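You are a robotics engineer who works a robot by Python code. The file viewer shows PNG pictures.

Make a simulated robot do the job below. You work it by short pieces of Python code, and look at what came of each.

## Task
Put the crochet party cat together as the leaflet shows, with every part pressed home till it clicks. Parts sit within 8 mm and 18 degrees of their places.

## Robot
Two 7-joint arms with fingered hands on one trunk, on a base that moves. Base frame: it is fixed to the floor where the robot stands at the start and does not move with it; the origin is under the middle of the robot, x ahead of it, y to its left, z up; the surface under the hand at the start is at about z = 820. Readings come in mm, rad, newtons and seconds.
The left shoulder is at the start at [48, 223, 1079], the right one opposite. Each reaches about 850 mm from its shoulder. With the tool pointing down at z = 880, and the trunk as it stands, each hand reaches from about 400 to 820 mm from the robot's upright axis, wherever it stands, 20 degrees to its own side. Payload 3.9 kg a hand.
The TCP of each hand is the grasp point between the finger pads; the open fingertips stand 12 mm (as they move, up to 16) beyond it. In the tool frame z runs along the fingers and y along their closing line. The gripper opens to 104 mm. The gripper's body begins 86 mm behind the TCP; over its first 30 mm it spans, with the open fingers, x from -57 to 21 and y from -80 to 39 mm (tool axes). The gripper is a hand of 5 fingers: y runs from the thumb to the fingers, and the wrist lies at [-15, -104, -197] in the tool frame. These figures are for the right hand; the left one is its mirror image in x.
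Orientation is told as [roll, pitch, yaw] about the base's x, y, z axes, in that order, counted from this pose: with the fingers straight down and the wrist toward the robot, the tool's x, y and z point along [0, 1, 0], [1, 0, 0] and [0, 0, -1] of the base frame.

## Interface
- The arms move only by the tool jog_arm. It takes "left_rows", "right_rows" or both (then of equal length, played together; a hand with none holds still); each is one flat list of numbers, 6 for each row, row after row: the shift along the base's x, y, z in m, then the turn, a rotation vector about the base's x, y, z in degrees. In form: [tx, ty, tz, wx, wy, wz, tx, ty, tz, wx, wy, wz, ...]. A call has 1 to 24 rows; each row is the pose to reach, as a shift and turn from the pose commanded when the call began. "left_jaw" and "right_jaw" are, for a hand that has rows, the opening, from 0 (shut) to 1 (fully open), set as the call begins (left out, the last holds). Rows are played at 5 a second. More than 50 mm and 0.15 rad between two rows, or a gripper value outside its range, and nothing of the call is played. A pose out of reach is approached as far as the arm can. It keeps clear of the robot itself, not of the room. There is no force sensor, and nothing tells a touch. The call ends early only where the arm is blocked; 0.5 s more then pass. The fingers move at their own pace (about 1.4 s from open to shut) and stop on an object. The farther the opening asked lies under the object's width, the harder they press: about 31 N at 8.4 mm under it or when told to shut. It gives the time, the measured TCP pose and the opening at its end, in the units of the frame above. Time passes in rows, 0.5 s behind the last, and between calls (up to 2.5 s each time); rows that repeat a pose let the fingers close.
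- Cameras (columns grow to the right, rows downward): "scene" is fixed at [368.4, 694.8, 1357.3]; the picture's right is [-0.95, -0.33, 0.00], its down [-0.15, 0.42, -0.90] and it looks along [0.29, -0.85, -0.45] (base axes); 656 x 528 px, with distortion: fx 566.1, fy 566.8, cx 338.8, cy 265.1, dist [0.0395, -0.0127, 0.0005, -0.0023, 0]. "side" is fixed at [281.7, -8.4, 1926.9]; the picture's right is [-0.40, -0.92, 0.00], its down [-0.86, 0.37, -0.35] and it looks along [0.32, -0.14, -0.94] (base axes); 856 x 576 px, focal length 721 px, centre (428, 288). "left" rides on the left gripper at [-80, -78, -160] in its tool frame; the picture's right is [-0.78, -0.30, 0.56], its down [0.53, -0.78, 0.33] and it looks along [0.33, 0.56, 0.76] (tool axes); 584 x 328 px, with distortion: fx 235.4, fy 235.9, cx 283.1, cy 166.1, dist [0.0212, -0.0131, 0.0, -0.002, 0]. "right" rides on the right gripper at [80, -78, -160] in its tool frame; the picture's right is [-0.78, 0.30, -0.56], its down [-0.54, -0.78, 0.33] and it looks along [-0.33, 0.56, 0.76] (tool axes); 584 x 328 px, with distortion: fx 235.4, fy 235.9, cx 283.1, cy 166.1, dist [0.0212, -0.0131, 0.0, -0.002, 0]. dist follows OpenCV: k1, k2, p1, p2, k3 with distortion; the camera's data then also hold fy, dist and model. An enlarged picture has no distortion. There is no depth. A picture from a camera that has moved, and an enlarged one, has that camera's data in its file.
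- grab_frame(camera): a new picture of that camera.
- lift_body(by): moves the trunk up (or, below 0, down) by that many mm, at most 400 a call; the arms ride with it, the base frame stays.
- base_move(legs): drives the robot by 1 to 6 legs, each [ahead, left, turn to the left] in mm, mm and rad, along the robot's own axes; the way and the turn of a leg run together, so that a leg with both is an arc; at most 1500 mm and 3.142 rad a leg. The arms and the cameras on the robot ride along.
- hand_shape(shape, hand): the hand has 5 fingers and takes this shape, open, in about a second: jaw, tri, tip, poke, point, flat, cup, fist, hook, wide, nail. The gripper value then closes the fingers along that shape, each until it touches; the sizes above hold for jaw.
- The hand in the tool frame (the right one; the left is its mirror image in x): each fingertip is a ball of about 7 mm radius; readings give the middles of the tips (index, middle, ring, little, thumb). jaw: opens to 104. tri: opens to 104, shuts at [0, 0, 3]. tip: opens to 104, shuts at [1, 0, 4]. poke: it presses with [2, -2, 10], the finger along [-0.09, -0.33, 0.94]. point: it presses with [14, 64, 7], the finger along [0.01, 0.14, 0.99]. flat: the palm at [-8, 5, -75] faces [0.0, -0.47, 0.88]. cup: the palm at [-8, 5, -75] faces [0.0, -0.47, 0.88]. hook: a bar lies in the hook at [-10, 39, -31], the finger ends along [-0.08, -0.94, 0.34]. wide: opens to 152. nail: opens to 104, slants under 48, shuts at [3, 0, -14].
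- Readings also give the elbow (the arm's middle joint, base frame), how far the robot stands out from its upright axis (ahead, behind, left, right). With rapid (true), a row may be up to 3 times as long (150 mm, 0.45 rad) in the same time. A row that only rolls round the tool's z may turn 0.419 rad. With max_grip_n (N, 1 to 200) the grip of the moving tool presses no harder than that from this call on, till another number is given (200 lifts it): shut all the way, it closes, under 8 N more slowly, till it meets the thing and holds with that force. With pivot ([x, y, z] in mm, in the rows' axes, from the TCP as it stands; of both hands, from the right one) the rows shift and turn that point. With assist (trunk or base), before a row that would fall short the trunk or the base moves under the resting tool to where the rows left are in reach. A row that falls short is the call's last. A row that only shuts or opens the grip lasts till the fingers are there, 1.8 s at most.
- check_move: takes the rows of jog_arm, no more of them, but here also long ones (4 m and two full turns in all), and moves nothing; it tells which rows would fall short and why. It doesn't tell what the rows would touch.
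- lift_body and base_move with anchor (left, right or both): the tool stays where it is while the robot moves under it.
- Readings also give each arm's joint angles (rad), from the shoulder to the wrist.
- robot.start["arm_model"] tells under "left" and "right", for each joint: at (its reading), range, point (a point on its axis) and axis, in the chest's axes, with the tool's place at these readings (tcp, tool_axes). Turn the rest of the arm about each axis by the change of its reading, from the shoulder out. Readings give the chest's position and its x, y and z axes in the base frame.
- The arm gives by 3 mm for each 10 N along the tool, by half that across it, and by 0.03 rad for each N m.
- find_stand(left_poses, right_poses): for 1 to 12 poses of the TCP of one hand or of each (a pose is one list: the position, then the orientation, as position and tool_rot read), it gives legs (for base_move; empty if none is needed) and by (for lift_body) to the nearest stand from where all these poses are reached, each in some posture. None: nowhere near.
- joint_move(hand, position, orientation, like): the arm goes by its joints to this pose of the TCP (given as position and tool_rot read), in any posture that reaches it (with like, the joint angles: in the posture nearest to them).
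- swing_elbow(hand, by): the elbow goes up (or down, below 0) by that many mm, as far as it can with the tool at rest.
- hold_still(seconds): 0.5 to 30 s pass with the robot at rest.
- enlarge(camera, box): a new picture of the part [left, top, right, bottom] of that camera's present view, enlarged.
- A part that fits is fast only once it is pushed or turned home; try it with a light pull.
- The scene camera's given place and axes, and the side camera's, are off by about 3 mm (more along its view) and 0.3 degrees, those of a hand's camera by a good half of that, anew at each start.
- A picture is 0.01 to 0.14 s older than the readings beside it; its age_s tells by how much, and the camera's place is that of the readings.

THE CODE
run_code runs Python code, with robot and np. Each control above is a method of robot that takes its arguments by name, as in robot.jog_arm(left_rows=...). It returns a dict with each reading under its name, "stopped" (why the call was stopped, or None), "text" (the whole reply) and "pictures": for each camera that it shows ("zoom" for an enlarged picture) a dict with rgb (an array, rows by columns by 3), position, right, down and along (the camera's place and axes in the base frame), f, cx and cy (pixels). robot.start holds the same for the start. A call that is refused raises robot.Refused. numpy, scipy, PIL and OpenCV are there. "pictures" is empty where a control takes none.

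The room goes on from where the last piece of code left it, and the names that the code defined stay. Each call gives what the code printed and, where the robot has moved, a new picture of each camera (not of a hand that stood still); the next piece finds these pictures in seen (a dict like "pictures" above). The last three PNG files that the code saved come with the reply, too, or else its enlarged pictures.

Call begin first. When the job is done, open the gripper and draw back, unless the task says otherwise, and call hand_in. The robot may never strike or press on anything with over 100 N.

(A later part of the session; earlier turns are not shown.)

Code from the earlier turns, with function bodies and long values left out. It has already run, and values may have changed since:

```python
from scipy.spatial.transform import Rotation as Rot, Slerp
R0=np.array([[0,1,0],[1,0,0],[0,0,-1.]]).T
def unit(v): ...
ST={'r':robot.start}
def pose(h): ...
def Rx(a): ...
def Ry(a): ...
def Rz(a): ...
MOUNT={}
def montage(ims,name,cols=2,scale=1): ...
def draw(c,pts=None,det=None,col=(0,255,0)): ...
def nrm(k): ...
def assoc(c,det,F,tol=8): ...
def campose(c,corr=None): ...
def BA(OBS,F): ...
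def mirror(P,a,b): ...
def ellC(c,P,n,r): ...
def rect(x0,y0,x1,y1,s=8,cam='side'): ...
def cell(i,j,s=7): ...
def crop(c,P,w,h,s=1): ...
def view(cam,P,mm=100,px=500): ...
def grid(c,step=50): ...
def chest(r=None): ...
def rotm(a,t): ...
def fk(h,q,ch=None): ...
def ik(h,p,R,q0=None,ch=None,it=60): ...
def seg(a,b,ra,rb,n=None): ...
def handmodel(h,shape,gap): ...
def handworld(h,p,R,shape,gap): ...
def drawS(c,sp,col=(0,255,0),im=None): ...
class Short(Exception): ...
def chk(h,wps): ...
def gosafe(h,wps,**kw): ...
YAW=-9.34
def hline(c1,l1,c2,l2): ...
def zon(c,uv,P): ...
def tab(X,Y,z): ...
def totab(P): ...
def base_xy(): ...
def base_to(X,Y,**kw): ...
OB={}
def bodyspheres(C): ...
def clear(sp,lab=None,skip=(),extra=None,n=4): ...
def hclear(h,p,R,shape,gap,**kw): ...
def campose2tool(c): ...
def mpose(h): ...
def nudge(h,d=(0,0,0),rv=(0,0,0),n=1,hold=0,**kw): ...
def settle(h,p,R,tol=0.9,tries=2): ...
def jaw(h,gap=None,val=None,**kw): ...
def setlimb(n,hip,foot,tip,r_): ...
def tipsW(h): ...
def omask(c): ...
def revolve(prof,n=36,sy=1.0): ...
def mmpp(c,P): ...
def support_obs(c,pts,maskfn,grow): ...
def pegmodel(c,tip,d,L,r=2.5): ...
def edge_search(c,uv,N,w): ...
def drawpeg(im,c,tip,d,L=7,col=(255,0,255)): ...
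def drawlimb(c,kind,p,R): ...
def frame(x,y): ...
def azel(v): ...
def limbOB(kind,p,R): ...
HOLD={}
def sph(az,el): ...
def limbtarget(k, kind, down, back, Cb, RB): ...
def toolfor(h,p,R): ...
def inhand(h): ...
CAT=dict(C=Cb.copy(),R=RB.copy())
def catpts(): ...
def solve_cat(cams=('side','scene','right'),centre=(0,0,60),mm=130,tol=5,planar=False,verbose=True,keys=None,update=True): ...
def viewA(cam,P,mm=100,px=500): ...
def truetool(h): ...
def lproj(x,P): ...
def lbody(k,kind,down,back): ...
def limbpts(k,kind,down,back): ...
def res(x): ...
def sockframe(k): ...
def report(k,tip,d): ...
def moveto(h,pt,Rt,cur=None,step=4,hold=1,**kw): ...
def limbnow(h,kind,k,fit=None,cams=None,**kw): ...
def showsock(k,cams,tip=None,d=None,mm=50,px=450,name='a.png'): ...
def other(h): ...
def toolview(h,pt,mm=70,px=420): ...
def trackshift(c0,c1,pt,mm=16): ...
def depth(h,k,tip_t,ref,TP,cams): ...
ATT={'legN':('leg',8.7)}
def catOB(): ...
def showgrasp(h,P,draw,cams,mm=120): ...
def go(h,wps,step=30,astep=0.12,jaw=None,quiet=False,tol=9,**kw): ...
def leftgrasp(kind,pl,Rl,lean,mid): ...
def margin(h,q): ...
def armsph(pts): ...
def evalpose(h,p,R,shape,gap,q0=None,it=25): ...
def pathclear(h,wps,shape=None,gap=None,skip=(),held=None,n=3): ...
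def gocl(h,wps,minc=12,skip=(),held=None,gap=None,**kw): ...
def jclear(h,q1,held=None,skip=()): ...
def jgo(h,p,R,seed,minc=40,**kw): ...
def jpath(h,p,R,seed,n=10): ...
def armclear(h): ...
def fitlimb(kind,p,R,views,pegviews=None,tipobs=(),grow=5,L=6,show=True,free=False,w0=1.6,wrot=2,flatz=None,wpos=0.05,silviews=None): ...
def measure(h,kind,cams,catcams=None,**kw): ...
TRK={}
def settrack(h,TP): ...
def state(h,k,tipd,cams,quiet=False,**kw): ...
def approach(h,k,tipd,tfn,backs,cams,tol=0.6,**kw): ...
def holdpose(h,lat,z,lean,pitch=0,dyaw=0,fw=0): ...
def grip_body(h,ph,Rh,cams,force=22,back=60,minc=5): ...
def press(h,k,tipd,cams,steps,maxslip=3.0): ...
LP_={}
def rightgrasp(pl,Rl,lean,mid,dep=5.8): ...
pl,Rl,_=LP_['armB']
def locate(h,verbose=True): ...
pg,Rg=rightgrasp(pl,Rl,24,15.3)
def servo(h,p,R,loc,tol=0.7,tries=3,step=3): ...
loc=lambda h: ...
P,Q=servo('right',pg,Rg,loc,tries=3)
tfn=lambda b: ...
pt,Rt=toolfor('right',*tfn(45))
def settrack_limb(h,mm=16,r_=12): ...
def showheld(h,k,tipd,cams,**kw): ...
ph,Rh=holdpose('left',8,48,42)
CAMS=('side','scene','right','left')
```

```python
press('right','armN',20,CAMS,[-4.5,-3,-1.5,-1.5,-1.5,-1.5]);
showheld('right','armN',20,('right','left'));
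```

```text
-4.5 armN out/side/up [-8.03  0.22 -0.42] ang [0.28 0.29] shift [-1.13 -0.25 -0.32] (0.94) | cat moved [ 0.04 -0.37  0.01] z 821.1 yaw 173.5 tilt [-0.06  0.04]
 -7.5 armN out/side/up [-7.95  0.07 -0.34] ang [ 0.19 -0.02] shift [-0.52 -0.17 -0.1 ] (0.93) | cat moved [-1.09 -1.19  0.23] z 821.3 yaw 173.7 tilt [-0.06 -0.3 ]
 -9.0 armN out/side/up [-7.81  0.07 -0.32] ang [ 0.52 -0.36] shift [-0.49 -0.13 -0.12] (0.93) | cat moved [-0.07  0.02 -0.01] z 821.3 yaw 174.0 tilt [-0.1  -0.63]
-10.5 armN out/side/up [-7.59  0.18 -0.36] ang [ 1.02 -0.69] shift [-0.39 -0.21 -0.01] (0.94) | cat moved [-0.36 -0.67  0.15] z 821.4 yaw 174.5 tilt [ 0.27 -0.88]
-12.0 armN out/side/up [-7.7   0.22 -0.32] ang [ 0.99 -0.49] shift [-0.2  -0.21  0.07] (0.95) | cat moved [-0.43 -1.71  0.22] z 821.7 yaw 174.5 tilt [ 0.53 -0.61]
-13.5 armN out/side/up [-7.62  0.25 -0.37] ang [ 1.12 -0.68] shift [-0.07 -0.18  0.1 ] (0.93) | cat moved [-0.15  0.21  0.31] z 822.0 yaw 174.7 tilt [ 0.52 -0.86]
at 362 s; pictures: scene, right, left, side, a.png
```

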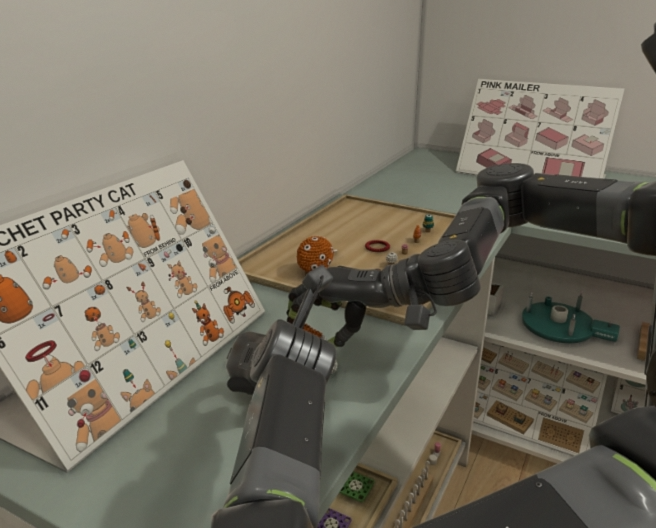

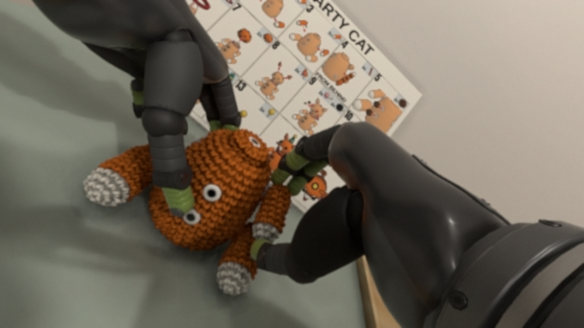

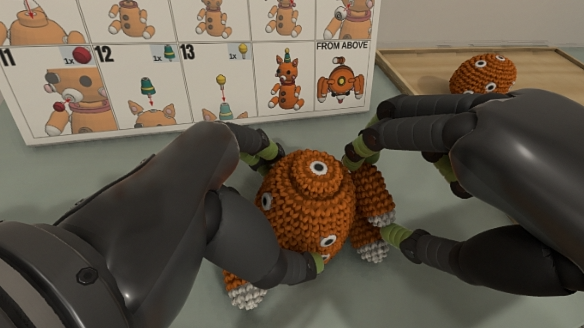

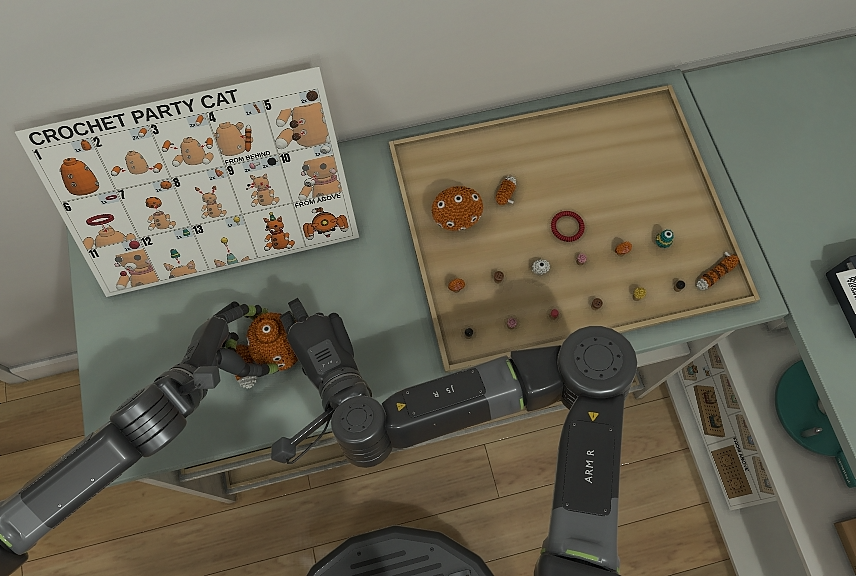

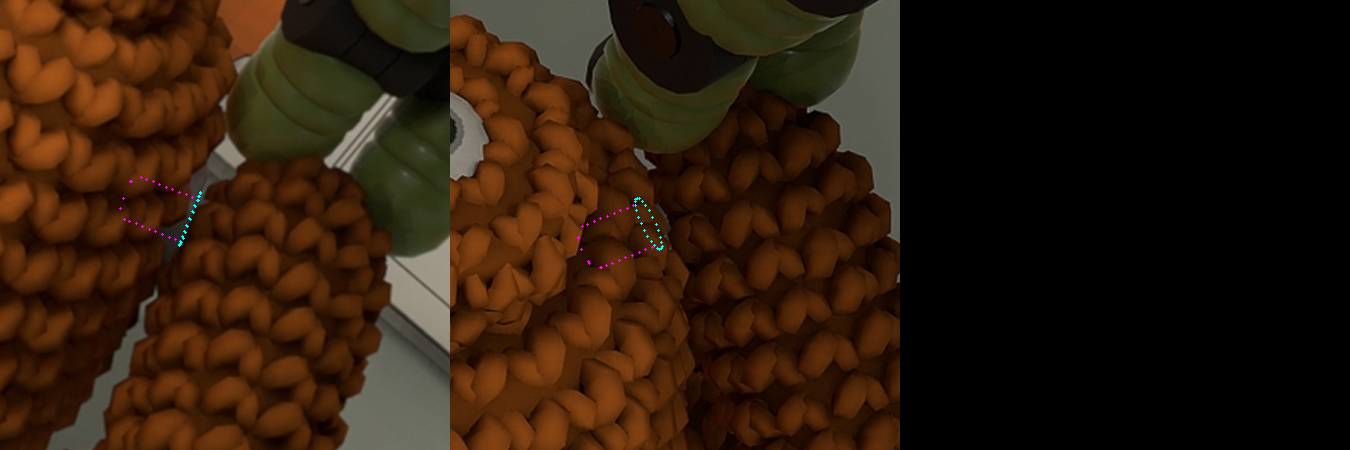

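```python
n=sockframe('armN')[1][:,0]
nudge('right',-n*6,n=3)
jaw('right',gap=66)
p,R=pose('right'); nudge('right',-R[:,2]*50+n*25,n=4)
jaw('left',gap=104)
p,R=pose('left'); nudge('left',-R[:,2]*90,n=5)
ATT['armN']=('arm',28.4); catOB()
gocl('right',(tab(560,-20,980),Rz(YAW)@Rx(25)@R0))
solve_cat(('side','scene','left','right'))
def campose_tool(h,campos,target,up):
    # tool pose that puts the hand camera at campos, with target in the free part of the picture
    sg=1 if h=='left' else -1; cv=unit(MOUNT[h][1]@np.array([sg*70,-50,235.])); v=unit(np.array(target)-campos)
    R,_=Rot.align_vectors([v,up],[cv,[0,0,-1]],weights=[1e4,1]); R=R.as_matrix()
    return campos-R@MOUNT[h][0],R
c=viewA('side',CAT['C']+CAT['R']@[15,0,30],170,850); d=dict(c)
for k,kind,dn in (('legN','leg',8.7),('legY','leg',8.7),('armN','arm',28.4)): d['rgb']=drawlimb(d,kind,*limbtarget(k,kind,dn,-9.5,CAT['C'],CAT['R']))
montage([d],'a.png',1)
```

```text
right gap 67.2 [[8.5, 40.0, 4.3], [-8.6, 41.3, 3.8], [-25.0, -6.7, -54.8], [-35.8, -7.6, -61.1], [-0.4, -41.0, 2.8]]
left gap 97.8 [[-8.6, 57.7, 3.3], [9.0, 59.8, 4.0], [25.6, -7.2, -56.1], [36.7, -9.0, -61.8], [0.2, -60.0, 0.7]]
clear [(59.4, 'body', 'itip', 0), (102.0, 'table', 'ttip', 0), (128.3, 'earA', 'mtip', 7)]
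right at [ 552.5 -113.5  979.2] err [-3.17  2.88  0.8 ] [ 0.02 -0.    0.06] gap 67.2 q [ 1.67  1.14 -1.26  2.19  1.31 -1.16  1.26]
cat [653.66  87.24 820.97] yaw 173.5 tilt [-0.05  0.04] moved [ 1.1   0.52 -1.01] sd [0.11 0.27 0.1 ] obs {'side': ['neck', 'btnU', 'btnL'], 'scene': ['btnU', 'btnL'], 'left': ['neck', 'btnU', 'armY'], 'right': ['neck', 'btnU', 'btnL']} rms 0.02
at 375 s; pictures: scene, right, left, side, a.png
```

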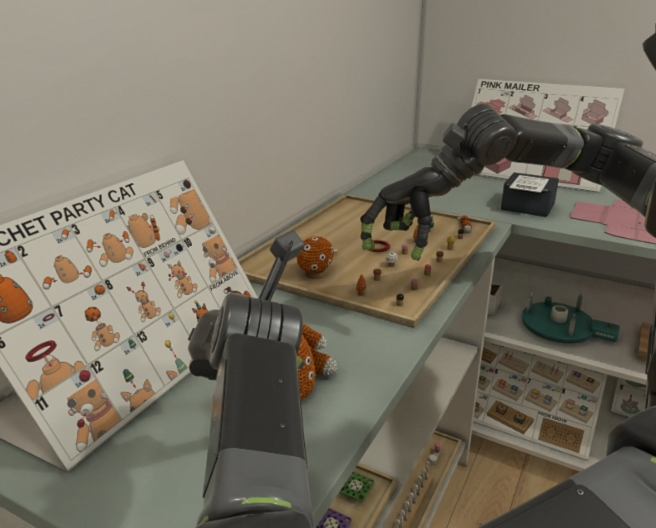

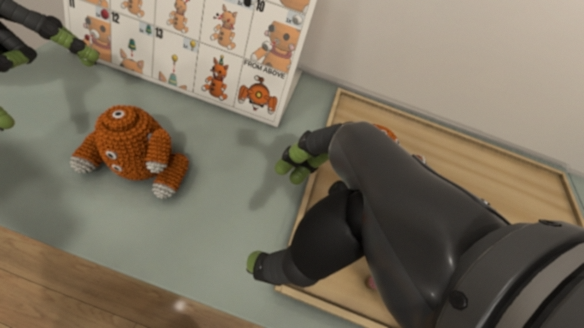

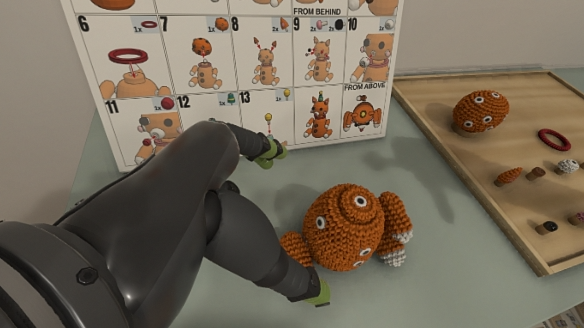

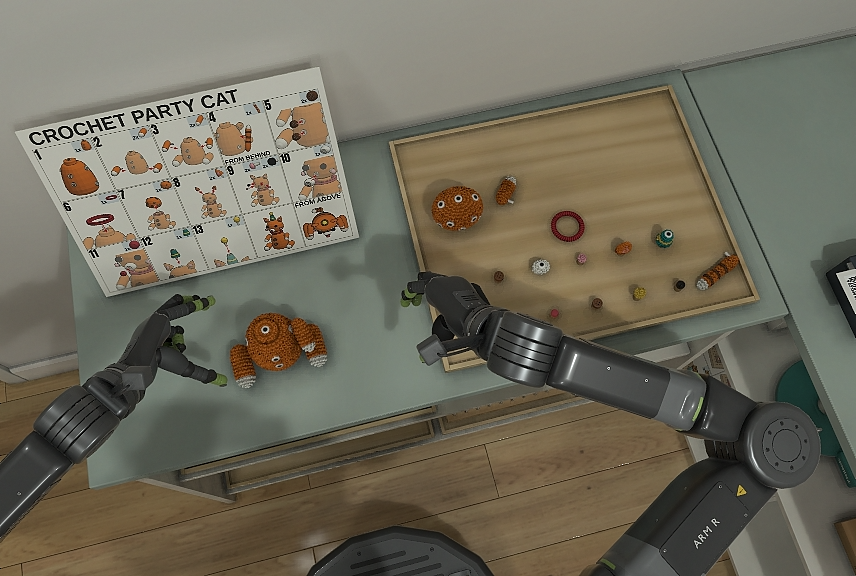

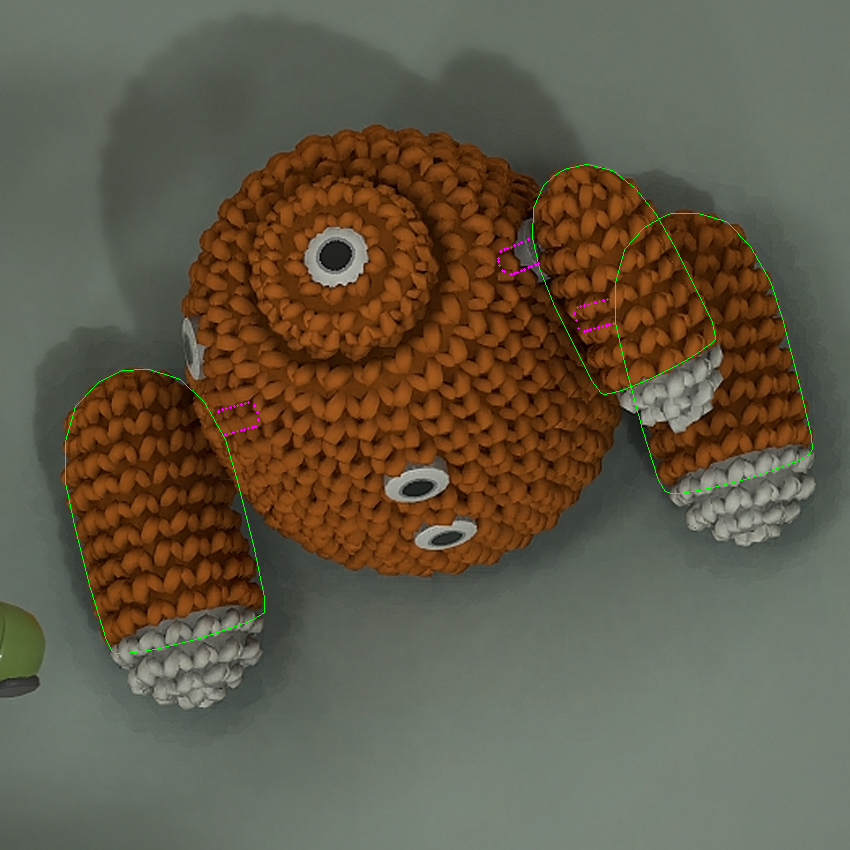

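```python
HOLD['right']=TRK['right']['hold']
pt,Rt=toolfor('right',*tfn(-6))
gocl('right',[(pt-Rt[:,2]*50+n*25,Rt),(pt-Rt[:,2]*10+n*5,Rt)],step=15,minc=3)
solve_cat(CAMS,verbose=False); moveto('right',pt,Rt,step=3,hold=2)
state('right','armN',20,CAMS)
showheld('right','armN',20,('right',));
```

```text
clear [(9.2, 'body', 'ttip', 10), (55.1, 'table', 'ttip', 10), (100.0, 'other', 'itip', 10)]
right at [622.7  37.  906.3] err [ 3.6  -4.42  0.48] [ 0.08 -0.17  0.23] gap 67.2 q [ 1.57  0.52 -1.62  2.17  0.24 -1.43  1.52]
armN out/side/up [-8.2  -0.56 -0.12] ang [0.15 0.03] shift [ 1.57 -1.09  1.48] (0.93) | cat moved [ 0.03 -0.03 -0.  ] z 821.0 yaw 173.6 tilt [-0.1  -0.01]
at 380 s; pictures: scene, right, side, a.png
```

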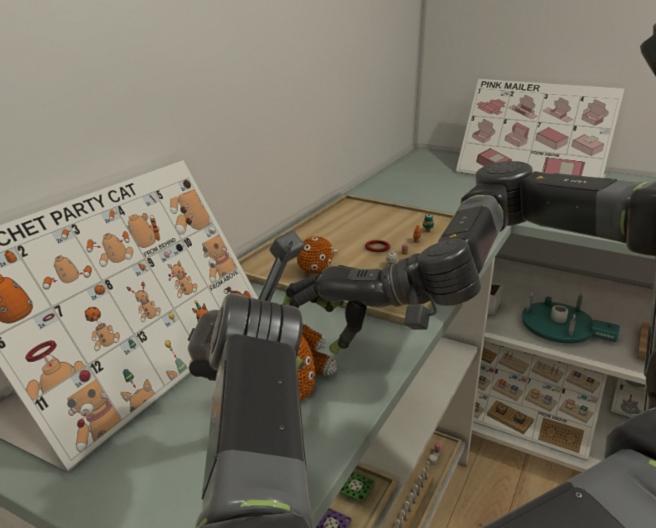

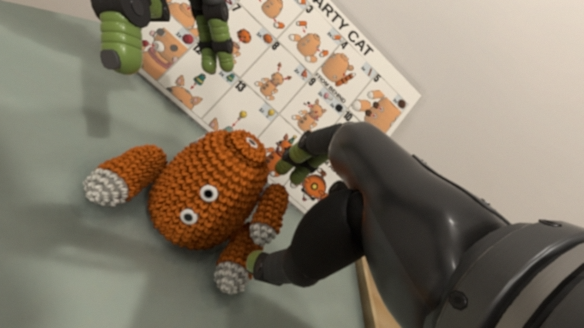

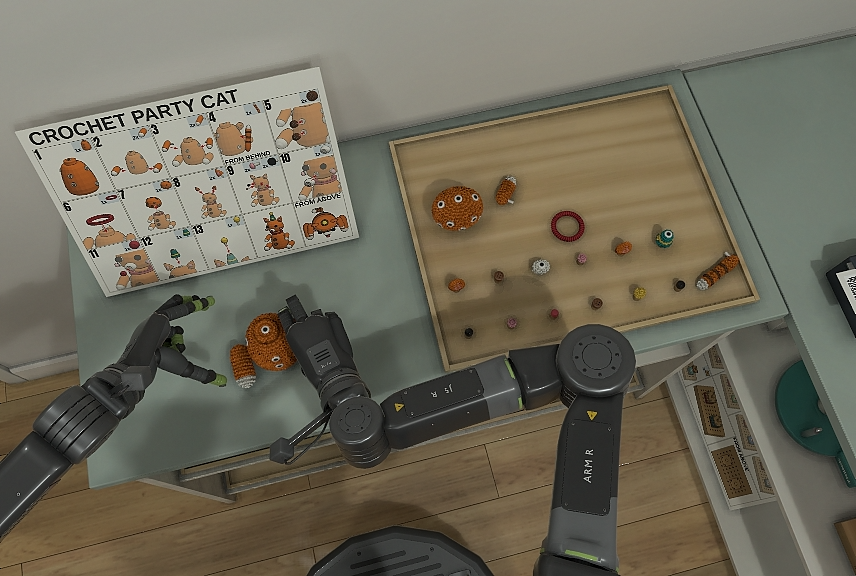

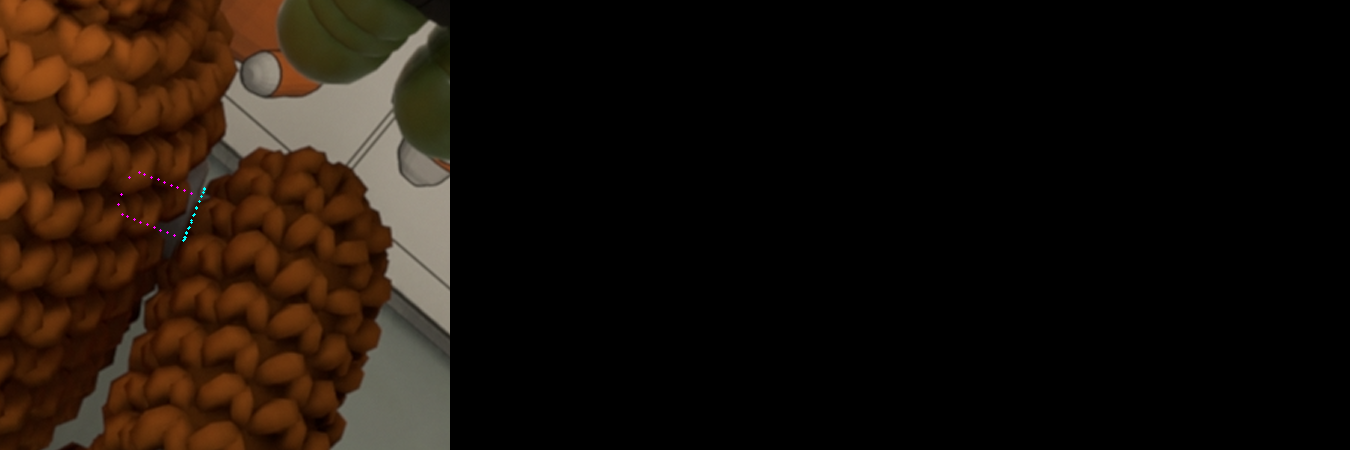

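```python
p,R=pose('right'); nudge('right',-R[:,2]*50+n*25,n=4)
gocl('right',(tab(600,-40,1000),Rz(YAW+10)@R0))
gocl('left',[(tab(560,450,980),Rz(YAW)@Rx(-25)@R0),(tab(400,740,930),Rz(20)@R0)])
base_to(100,-20)
pl,Rl,_=LP_['armA']
def midgrasp(pl,Rl,mid,dep=4.5):
    zt=np.array([0,0,-1.]); yt=-unit(Rl[:,1]*[1,1,0]); R=np.c_[np.cross(yt,zt),yt,zt]
    return pl+Rl[:,0]*mid-zt*dep,R
pg,Rg=midgrasp(pl,Rl,16.5); print(hclear('right',pg,Rg,'tri',42))
gocl('right',(pg+[0,0,90],Rg),jaw=42/104)
gocl('right',(pg+[0,0,22],Rg),step=15,minc=5)
servo('right',pg+[0,0,22],Rg,locate,tol=1.2,tries=1)
showgrasp('right',pl+Rl[:,0]*15+[0,0,10],lambda c:drawlimb(c,'arm',pl,Rl),('side','right'),mm=100)
```

```text
clear [(61.2, 'body', 'itip', 0), (104.6, 'table', 'ttip', 0), (131.7, 'earA', 'mtip', 8)]
right at [ 584.6 -135.3  998.5] err [ 0.95 -1.55  1.5 ] [ 0.12 -0.06 -0.37] gap 67.2 q [ 1.87  0.92 -1.38  2.    1.28 -1.42  0.92]
clear [(75.6, 'body', 'itip', 0), (105.6, 'table', 'mtip', 0), (119.8, 'scenecam', 'arm', 26)]
left at [513.2 664.9 926.7] err [1.59 0.37 3.3 ] [ 0.23 -0.28  0.06] gap 97.8 q [ 1.68  2.05 -1.41  2.    1.34 -1.12  0.51]
base (array([ 96.95, -20.13]), -0.157)
[(4.2, 'tray', 'mtip'), (8.6, 'armA', 'ttip'), (11.2, 'table', 'mtip'), (24.3, 'head', 'i')]
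clear [(43.7, 'head', 'itip', 8), (79.9, 'armA', 'mtip', 10), (94.2, 'tray', 'mtip', 10)]
right at [ 756.2 -359.4  930.6] err [-1.05 -0.55  2.61] [ 0.16 -0.01  0.04] gap 41.9 q [ 1.68  0.44 -1.26  0.65  1.73 -1.24 -0.72]
clear [(16.7, 'armA', 'mtip', 3), (26.2, 'tray', 'mtip', 3), (26.8, 'head', 'itip', 3)]
right at [ 754.3 -358.7  866.9] err [ 0.85 -1.25 -1.69] [ 0.16 -0.01  0.15] gap 41.9 q [ 1.57  0.45 -1.24  0.68  1.71 -1.15 -0.74]
locate ['hat', 'earN', 'eyeN'] [ 0.54 -0.02 -0.48] rms 0.02
locate ['hat', 'earN', 'eyeN'] [-0.35 -0.63 -0.63] rms 0.02
servo right err(tool) [-0.04 -0.33 -0.04]
at 395 s; pictures: scene, right, left, side, a.png
```

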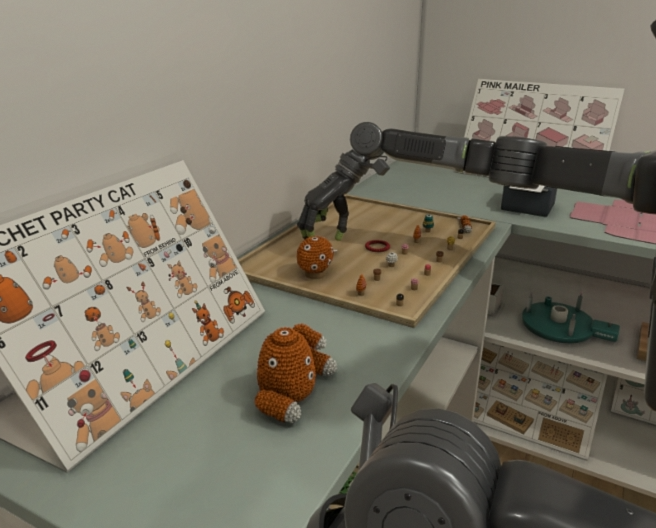

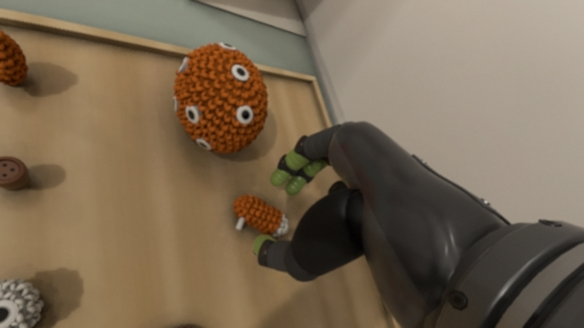

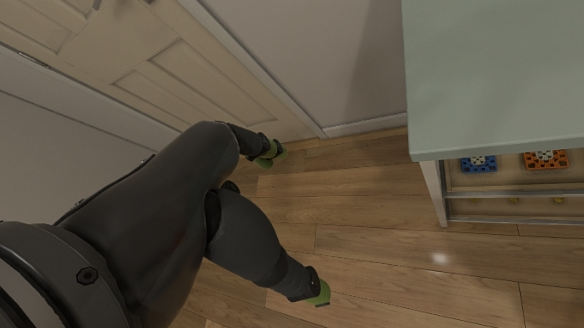

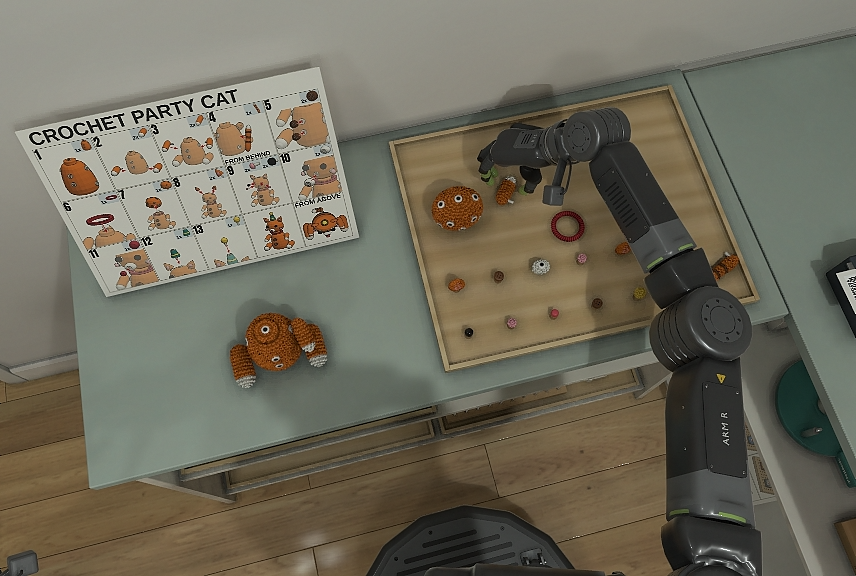

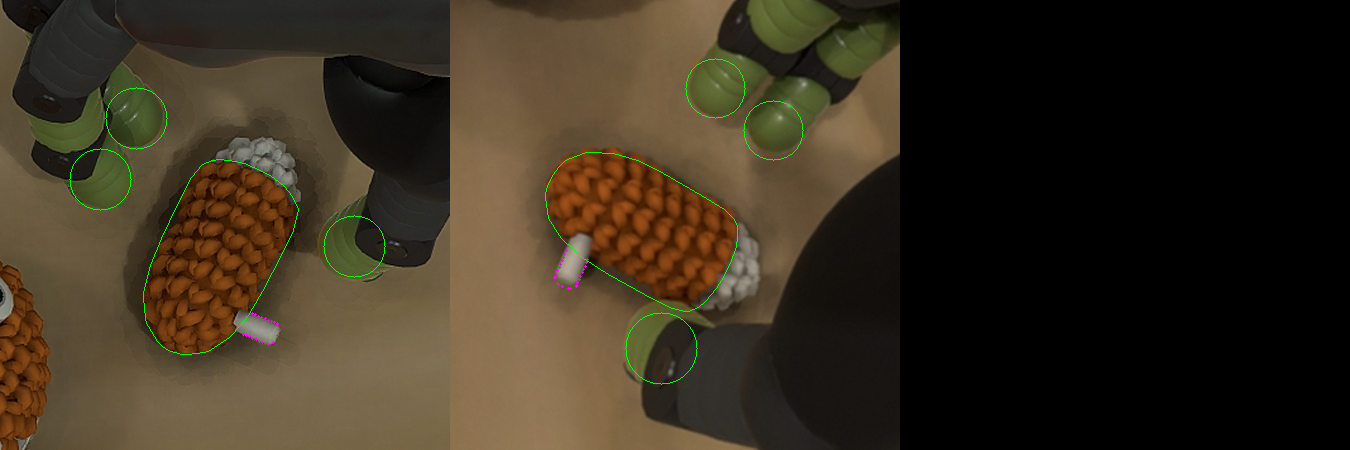

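```python
moveto('right',pg+[0,0,1],Rg,step=4,hold=2)
P,Q=servo('right',pg,Rg,loc,tries=1,tol=1.0)
HOLD['right']=(Q.T@(pl-P),Q.T@Rl)
jaw('right',val=0.05,max_grip_n=6)
nudge('right',[0,0,15],n=3)
jaw('right',val=0.0,max_grip_n=13)
nudge('right',[0,0,100],n=5); del OB['armA']
gocl('right',(tab(620,-150,1030),Rz(YAW+10)@R0),step=25)
base_to(100,140)
Rr=Rz(YAW+20)@Ry(50)@Rx(100)@R0; pr=tab(570,100,1090)
gocl('right',(pr,Rr),step=20,astep=0.09)
pl,Rl=inhand('right')
vv=[view(cam,pl+Rl[:,0]*15,85,400) for cam in ('side','scene','right')]
pl,Rl=fitlimb('arm',pl,Rl,vv,wrot=20,silviews=vv[1:])
p,R=mpose('right'); HOLD['right']=(R.T@(pl-p),R.T@Rl)
```

```text
servo right err(tool) [ 0.4  -0.17 -0.49]
right gap 19.2 [[8.3, 14.7, 4.0], [-7.7, 14.8, 4.4], [-24.8, -6.7, -60.3], [-35.3, -7.7, -65.7], [0.8, -17.5, 3.0]]
right gap 18.3 [[8.3, 14.7, 4.0], [-8.4, 14.0, 3.2], [-25.3, -5.2, -65.4], [-36.8, -5.6, -70.6], [0.7, -17.1, 3.2]]
clear [(68.5, 'head', 'itip', 0), (122.5, 'wall', 'palm', 0), (126.1, 'tray', 'mtip', 0)]
right at [ 587.5 -248.5 1031. ] err [-0.06 -0.13 -1.  ] [0.34 0.12 0.49] gap 18.2 q [ 1.95  0.74 -1.43  1.88  1.31 -1.46  0.99]
base (array([ 99.37, 143.83]), -0.157)
clear [(155.3, 'body', 'curl', 15), (186.9, 'earA', 'mtip', 0), (197.0, 'rim', 'palm', 15)]
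right at [ 578.4    4.6 1090.8] err [ 0.27  1.57 -0.8 ] [-0.05 -0.09  0.13] gap 16.9 q [ 1.49  0.96 -1.12  1.92  2.12 -0.79  1.81]
limb [ 589.53    7.99 1103.09] axis [-179.3  -37.6] peg [-171.1   52.1] tip [ 577.39    6.09 1118.86]
at 412 s; pictures: scene, right, left, side, fit.png
```

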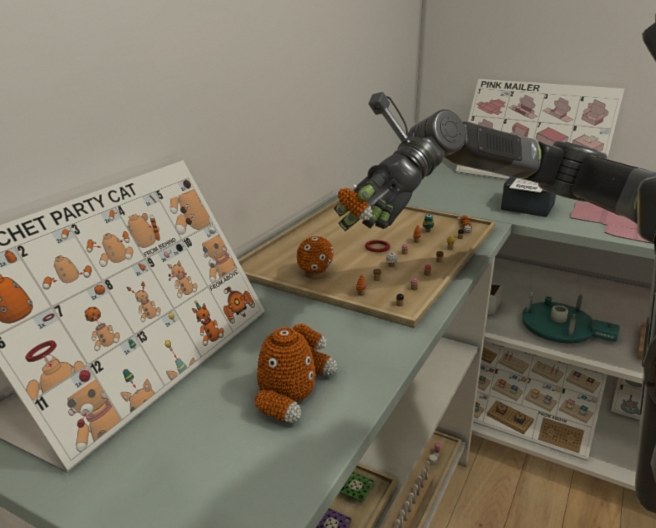

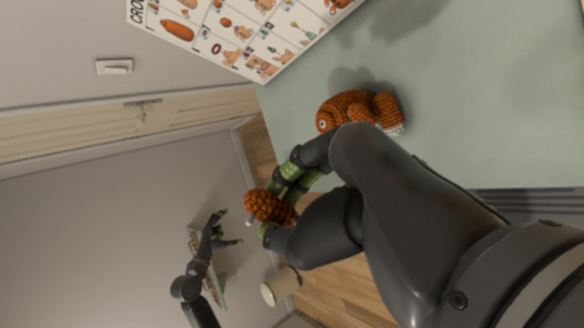

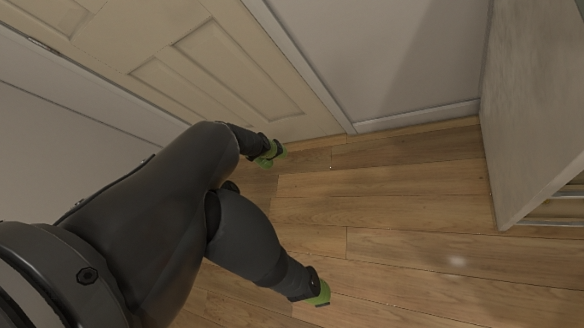

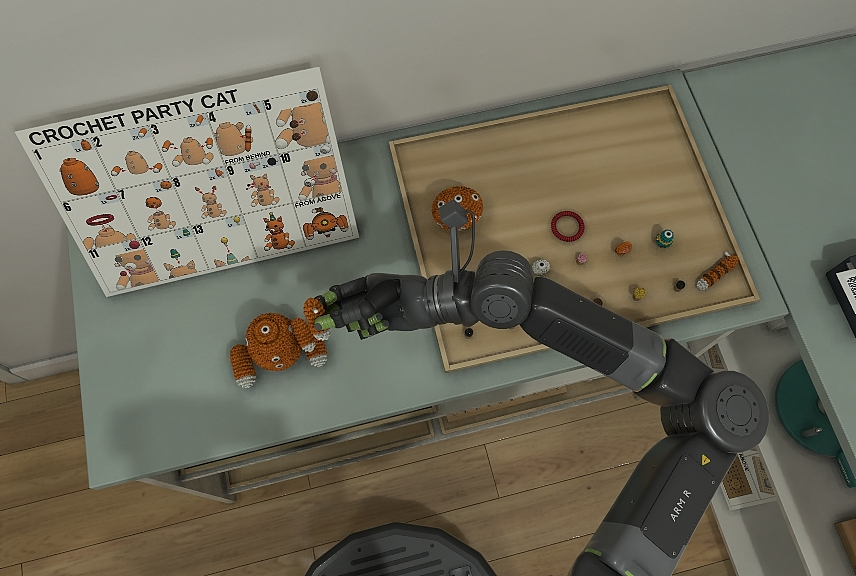

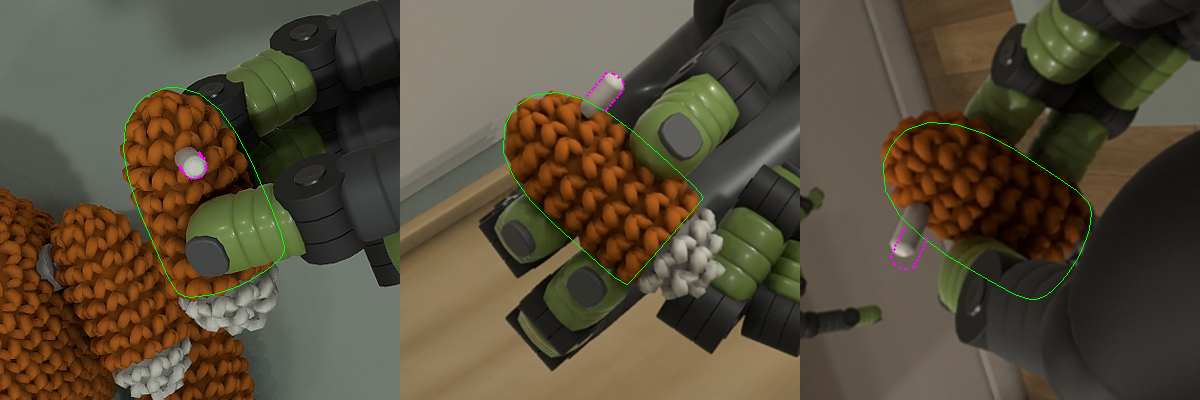

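```python
def leftgrasp(kind,pl,Rl,lean,mid,dep=5.8):
    zt=-np.cos(np.radians(lean))*Rl[:,2]+np.sin(np.radians(lean))*Rl[:,1]; yt=-Rl[:,0]; R=np.c_[np.cross(yt,zt),yt,zt]
    return pl+Rl[:,0]*mid-zt*dep,R
pL,RL=leftgrasp('arm',pl,Rl,26,15)
gocl('left',(tab(560,520,1050),Rz(YAW)@Ry(-20)@Rx(-30)@R0),jaw=70/104)
W=jpath('left',pL-RL[:,2]*130+[0,0,25],RL,[1.5,0.9,-1.6,1.8,1.1,0.8,0.8])
gocl('left',W,step=25,astep=0.1); print(armclear('left'))
gocl('left',[(pL-RL[:,2]*80,RL),(pL-RL[:,2]*25,RL)],step=15); print(armclear('left'))
pl,Rl=inhand('right')
vv=[view(cam,pl+Rl[:,0]*15,85,400) for cam in ('side','scene','left')]
pl,Rl=fitlimb('arm',pl,Rl,vv[:2],wrot=20,silviews=vv[1:2],show=False)
pl2,Rl2=fitlimb('arm',pl,Rl,vv[2:],wrot=300,wpos=0.5,w0=2.5,show=False)
montage([drawlimb(c,'arm',*x) for c,x in zip(vv,[(pl,Rl),(pl,Rl),(pl2,Rl2)])],'a.png',3)
```

```text
clear [(113.7, 'scenecam', 'arm', 6), (186.9, 'table', 'ttip', 9), (267.7, 'leaflet', 'mtip', 14)]
left at [ 635.4  422.  1048.7] err [1.57 0.22 1.3 ] [-0.17 -0.15 -0.22] gap 72.1 q [ 1.81  1.71 -1.39  1.98  1.91 -0.76  0.3 ]
clear [(83.6, 'table', 'arm', 19), (108.5, 'other', 'ttip', 19), (124.9, 'body', 'curl', 19)]
left at [ 605.9  135.1 1082.4] err [-0.12 -0.12 -2.02] [0.25 0.12 0.18] gap 72.1 q [ 0.45  0.36 -0.17  1.93  2.35 -0.56 -0.3 ]
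(51.3, 'table', '')
clear [(28.2, 'other', 'mtip', 5), (39.0, 'table', 'arm', 2), (86.1, 'body', 'palm', 5)]
left at [ 585.6   38.9 1086.1] err [-1.57 -2.23 -0.92] [ 0.07  0.   -0.02] gap 72.1 q [ 0.52  0.24 -0.41  1.94  2.22 -0.36 -0.35]
(48.5, 'table', '')
limb [ 590.87    6.18 1102.11] axis [179.7 -37.1] peg [-170.1   52.5] tip [ 578.87    4.08 1117.97]
limb [ 592.38    5.   1102.05] axis [179.7 -37. ] peg [-170.1   52.5] tip [ 580.4     2.9  1117.92]
at 423 s; pictures: scene, left, side, a.png
```

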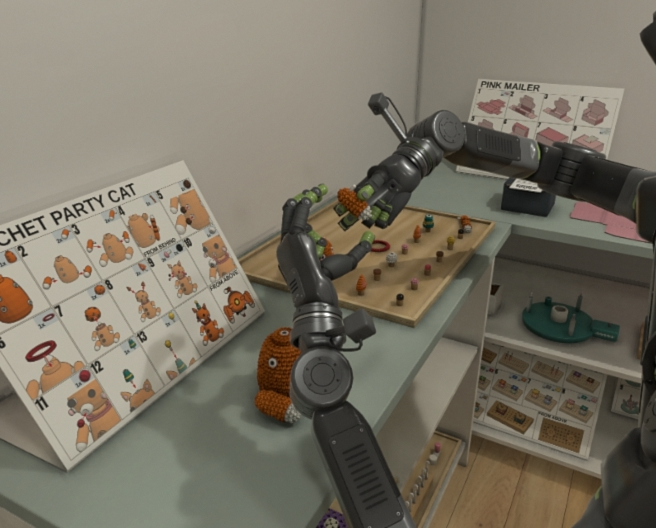

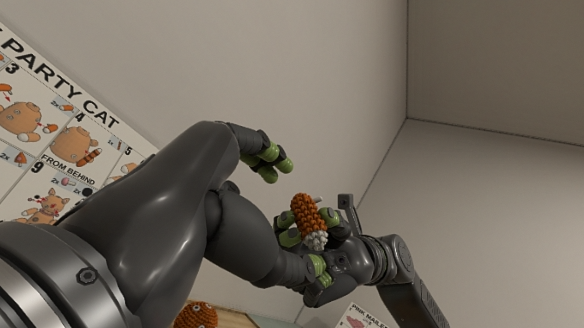

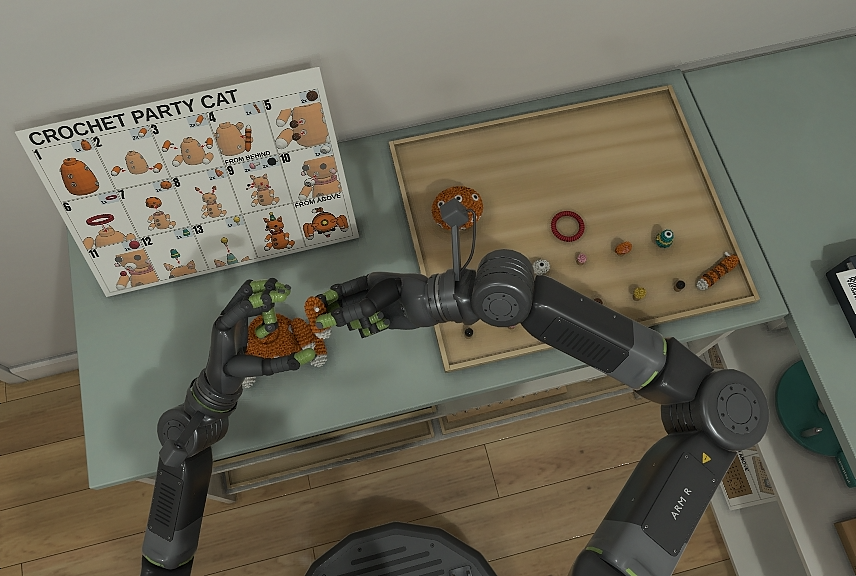

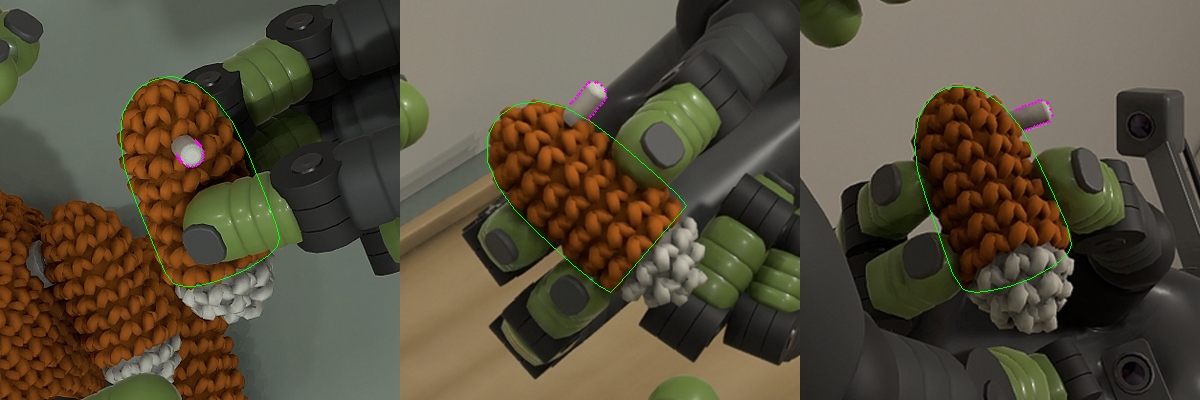

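```python
def handrel(h,kind,pl,Rl):
    c=view(h,pl+Rl[:,0]*15,85,400); p2,R2=fitlimb(kind,pl,Rl,[c],wrot=300,wpos=0.5,w0=2.5,show=False)
    return p2,R2,campose2tool(c),c
pl2,Rl2=pl,Rl
for off in (6,0,0,0):
    pl2,Rl2,cur,c=handrel('left','arm',pl,Rl); pL,RL=leftgrasp('arm',pl2,Rl,26,15); e=cur[1].T@(pL-cur[0]); print(e)
    if np.linalg.norm(e)<0.8: break
    g=1 if np.linalg.norm(e)>2.5 else 0.7
    moveto('left',cur[0]+(pL-RL[:,2]*off-cur[0])*g,RL,cur=cur,step=4,hold=2)
pl2,Rl2,cur,c=handrel('left','arm',pl,Rl); HOLD['left']=(cur[1].T@(pl2-cur[0]),cur[1].T@Rl); print(HOLD['left'][0])
jaw('left',val=0.3,max_grip_n=6)
nudge('left',n=1,hold=1); print(ST['r']['left_fingertips'],ST['r']['right_fingertips'])
vv=[view(cam,pl+Rl[:,0]*15,95,400) for cam in ('side','scene','left')]
montage([drawlimb(c,'arm',pl,Rl) for c in vv],'a.png',3)
```

```text
limb [ 592.31    5.15 1102.01] axis [179.7 -37. ] peg [-170.1   52.5] tip [ 580.33    3.05 1117.89]
[ 2.79 -0.41 28.83]
limb [ 591.72    4.41 1102.47] axis [179.7 -37. ] peg [-170.1   52.5] tip [ 579.74    2.31 1118.34]
[-1.05  1.31  6.65]
limb [ 590.96    4.1  1102.03] axis [179.7 -37. ] peg [-170.    52.5] tip [ 578.97    2.   1117.9 ]
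[1.82 0.42 0.39]
limb [ 592.26    4.17 1102.65] axis [179.7 -37. ] peg [-170.1   52.5] tip [ 580.28    2.07 1118.52]
[-0.22 -0.   -0.55]
limb [ 592.25    4.18 1102.63] axis [179.7 -37. ] peg [-170.1   52.5] tip [ 580.27    2.08 1118.5 ]
[-0.29 14.93  5.37]
left gap 47.7 [[-8.6, 29.7, 4.6], [9.8, 29.6, 4.3], [24.7, -6.9, -60.8], [34.9, -7.1, -65.8], [-0.4, -34.3, 3.1]]
[[-8.6, 29.7, 4.6], [9.8, 29.6, 4.3], [24.7, -6.0, -66.2], [35.8, -6.0, -69.6], [-0.4, -34.3, 3.1]] [[8.3, 14.7, 4.0], [-7.4, 14.0, 4.1], [-25.3, -5.2, -65.4], [-37.0, -6.1, -71.2], [1.0, -17.1, 3.2]]
at 428 s; pictures: scene, left, side, a.png
```

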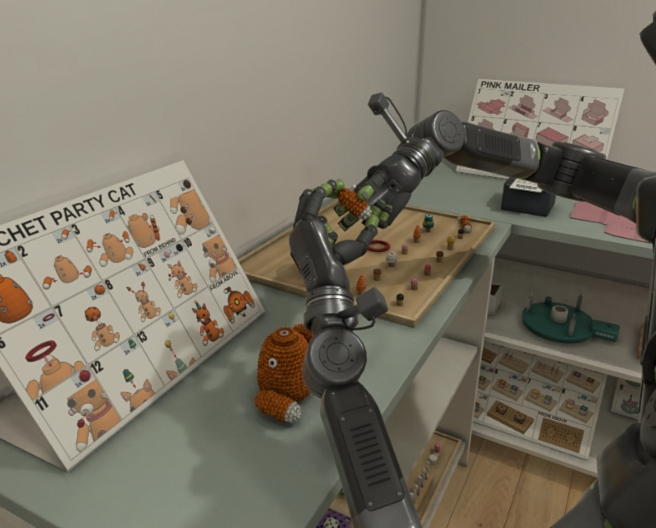

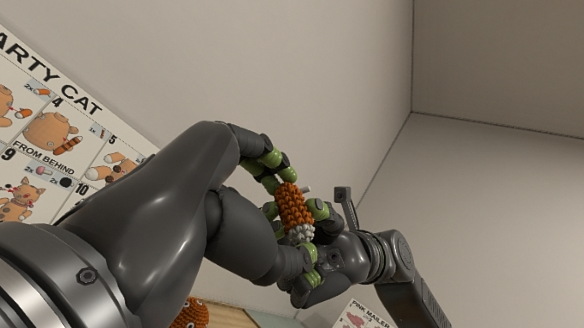

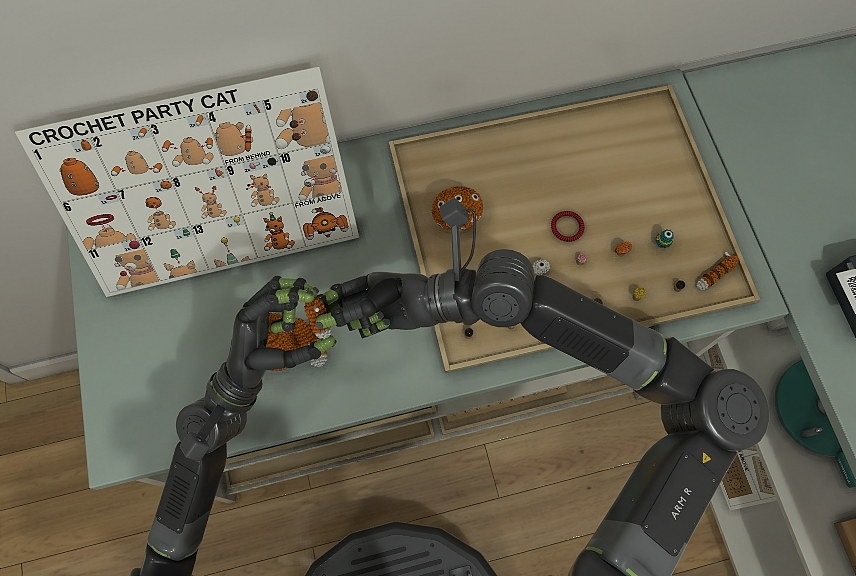

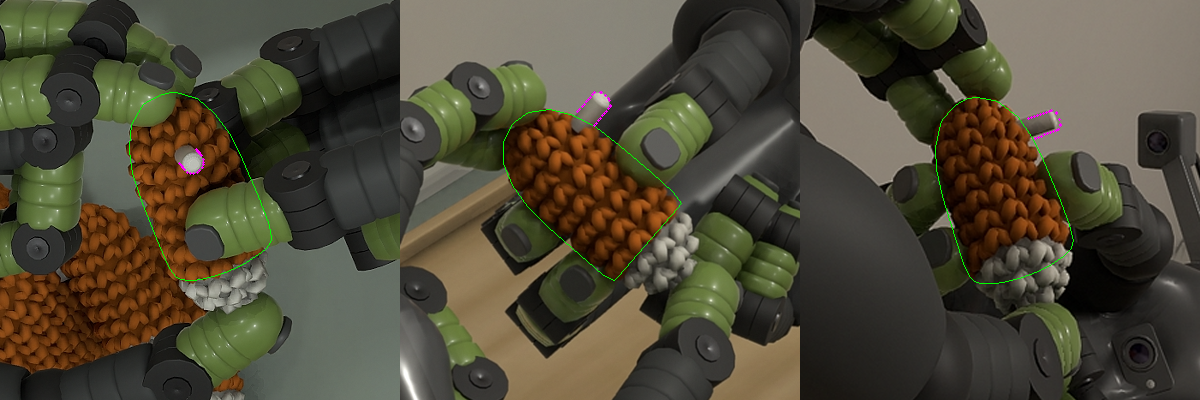

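```python
jaw('left',val=0.27,max_grip_n=11)
jaw('right',gap=42)
p,R=pose('right'); nudge('right',-R[:,2]*60,n=4,hold=1)
gocl('right',[(tab(560,0,1080),Rz(YAW+10)@Ry(20)@Rx(70)@R0),(tab(560,-20,1000),Rz(YAW)@Rx(40)@R0)],jaw=1.0)
tfn=lambda b:limbtarget('armY','arm',28.4,b,CAT['C'],CAT['R'])
pt,Rt=toolfor('left',*tfn(50))
p,R=pose('left'); gocl('left',(p-R[:,2]*100+[0,0,60],R),step=20); print(armclear('left'))
W=jpath('left',tab(590,360,1050),Rt,[1.6,1.0,-1.4,2.0,0.7,-1.2,1.2]); print(chk('left',W+[(pt,Rt)]),pathclear('left',W+[(pt,Rt)]))
for part in (W[:3],W[3:6],W[6:]):
    gocl('left',part,step=25,astep=0.1); c=armclear('left'); print(c)
    if c[0]<30: raise Short('arm')
gocl('left',(pt,Rt),step=20)
gocl('right',(tab(585,85,935),Rz(YAW+25)@Ry(-15)@Rx(50)@R0))
measure('left','arm',('side','scene','left','right'),wrot=10);
```

```text
left gap 45.6 [[-8.6, 29.7, 4.6], [8.9, 27.6, 4.4], [25.3, -3.4, -66.1], [37.3, -6.2, -69.0], [-0.3, -33.2, 3.2]]
right gap 40.5 [[8.9, 28.3, 4.0], [-7.8, 27.8, 4.5], [-25.3, -7.3, -56.1], [-35.9, -8.1, -62.5], [0.1, -29.5, 3.3]]
clear [(54.2, 'other', 'itip', 0), (140.6, 'earA', 'curl', 11), (147.4, 'eyeA', 'curl', 11)]
right at [ 550.5 -110.2  999.2] err [-1.17 -0.42  0.8 ] [ 0.05 -0.07  0.06] gap 95.4 q [ 1.45  1.24 -1.07  2.2   1.41 -0.95  1.25]
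clear [(55.2, 'table', 'arm', 0), (94.3, 'body', 'wrist', 0), (145.4, 'other', 'ttip', 0)]
left at [ 602.7  102.3 1126.3] err [-2.32  1.71 -1.62] [0. 0. 0.] gap 45.7 q [ 0.59  0.44 -0.33  1.99  2.27 -0.34 -0.15]
(74.7, 'table', '')
every row is in reach [(55.4, 'body', 'ttip', 32), (70.2, 'table', 'ttip', 32), (152.3, 'other', 'mtip', 8)]
clear [(77.4, 'table', 'arm', 0), (154.6, 'body', 'wrist', 0), (166.1, 'other', 'mtip', 6)]
left at [ 524.1   54.7 1092. ] err [ 1.14 -1.03  2.57] [-0.1  -0.22  0.14] gap 44.7 q [ 1.02  0.78 -0.74  2.11  2.02 -0.45  0.12]
(143.0, 'table', '')
clear [(127.1, 'body', 'mtip', 5), (152.0, 'other', 'mtip', 1), (155.9, 'table', 'arm', 0)]
left at [ 549.7   97.1 1031.8] err [-0.31 -2.11 -1.44] [0.18 0.35 0.17] gap 45.1 q [ 1.4   0.98 -1.02  2.2   1.49 -0.73  0.6 ]
(227.4, 'table', '')
clear [(108.9, 'body', 'mtip', 1), (171.9, 'scenecam', 'arm', 10), (179.1, 'table', 'ttip', 1)]
left at [ 639.3  256.8 1048.7] err [1.3  2.67 1.3 ] [-0.05 -0.34  0.22] gap 45.0 q [ 1.57  1.19 -1.04  2.33  0.91 -1.24  1.05]
(174.0, 'scenecam', '')
clear [(55.4, 'body', 'ttip', 7), (70.3, 'table', 'ttip', 7), (168.5, 'leaflet', 'mtip', 7)]
left at [649.9 195.5 915.3] err [ 0.1  -2.72 -0.37] [ 0.28  0.22 -0.33] gap 45.0 q [ 1.27  0.99 -1.26  2.32  0.33 -1.21  1.3 ]
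clear [(38.8, 'body', 'mtip', 6), (90.5, 'table', 'ttip', 6), (117.1, 'earA', 'palm', 6)]
right at [591.2 -11.4 935.3] err [-0.16  0.33 -0.3 ] [-0.3  -0.01 -0.12] gap 95.4 q [ 1.18  0.96 -1.13  1.92  1.82 -0.52  0.36]
limb [660.11 189.87 920.39] axis [165.2 -34.3] peg [-86.1 -25.2] tip [661.33 171.81 911.89]
hold [-1.24 12.28  1.58] axis [-0.01 -0.99  0.12] tip [-17.55  13.9   13.04] change [-7.27  9.57 -1.55] [[-8.5, 29.3, 4.5], [8.9, 27.6, 4.4], [25.3, -3.4, -66.1], [37.3, -6.2, -69.0], [0.1, -33.4, 2.1]]
at 456 s; pictures: scene, right, left, side, fit.png
```

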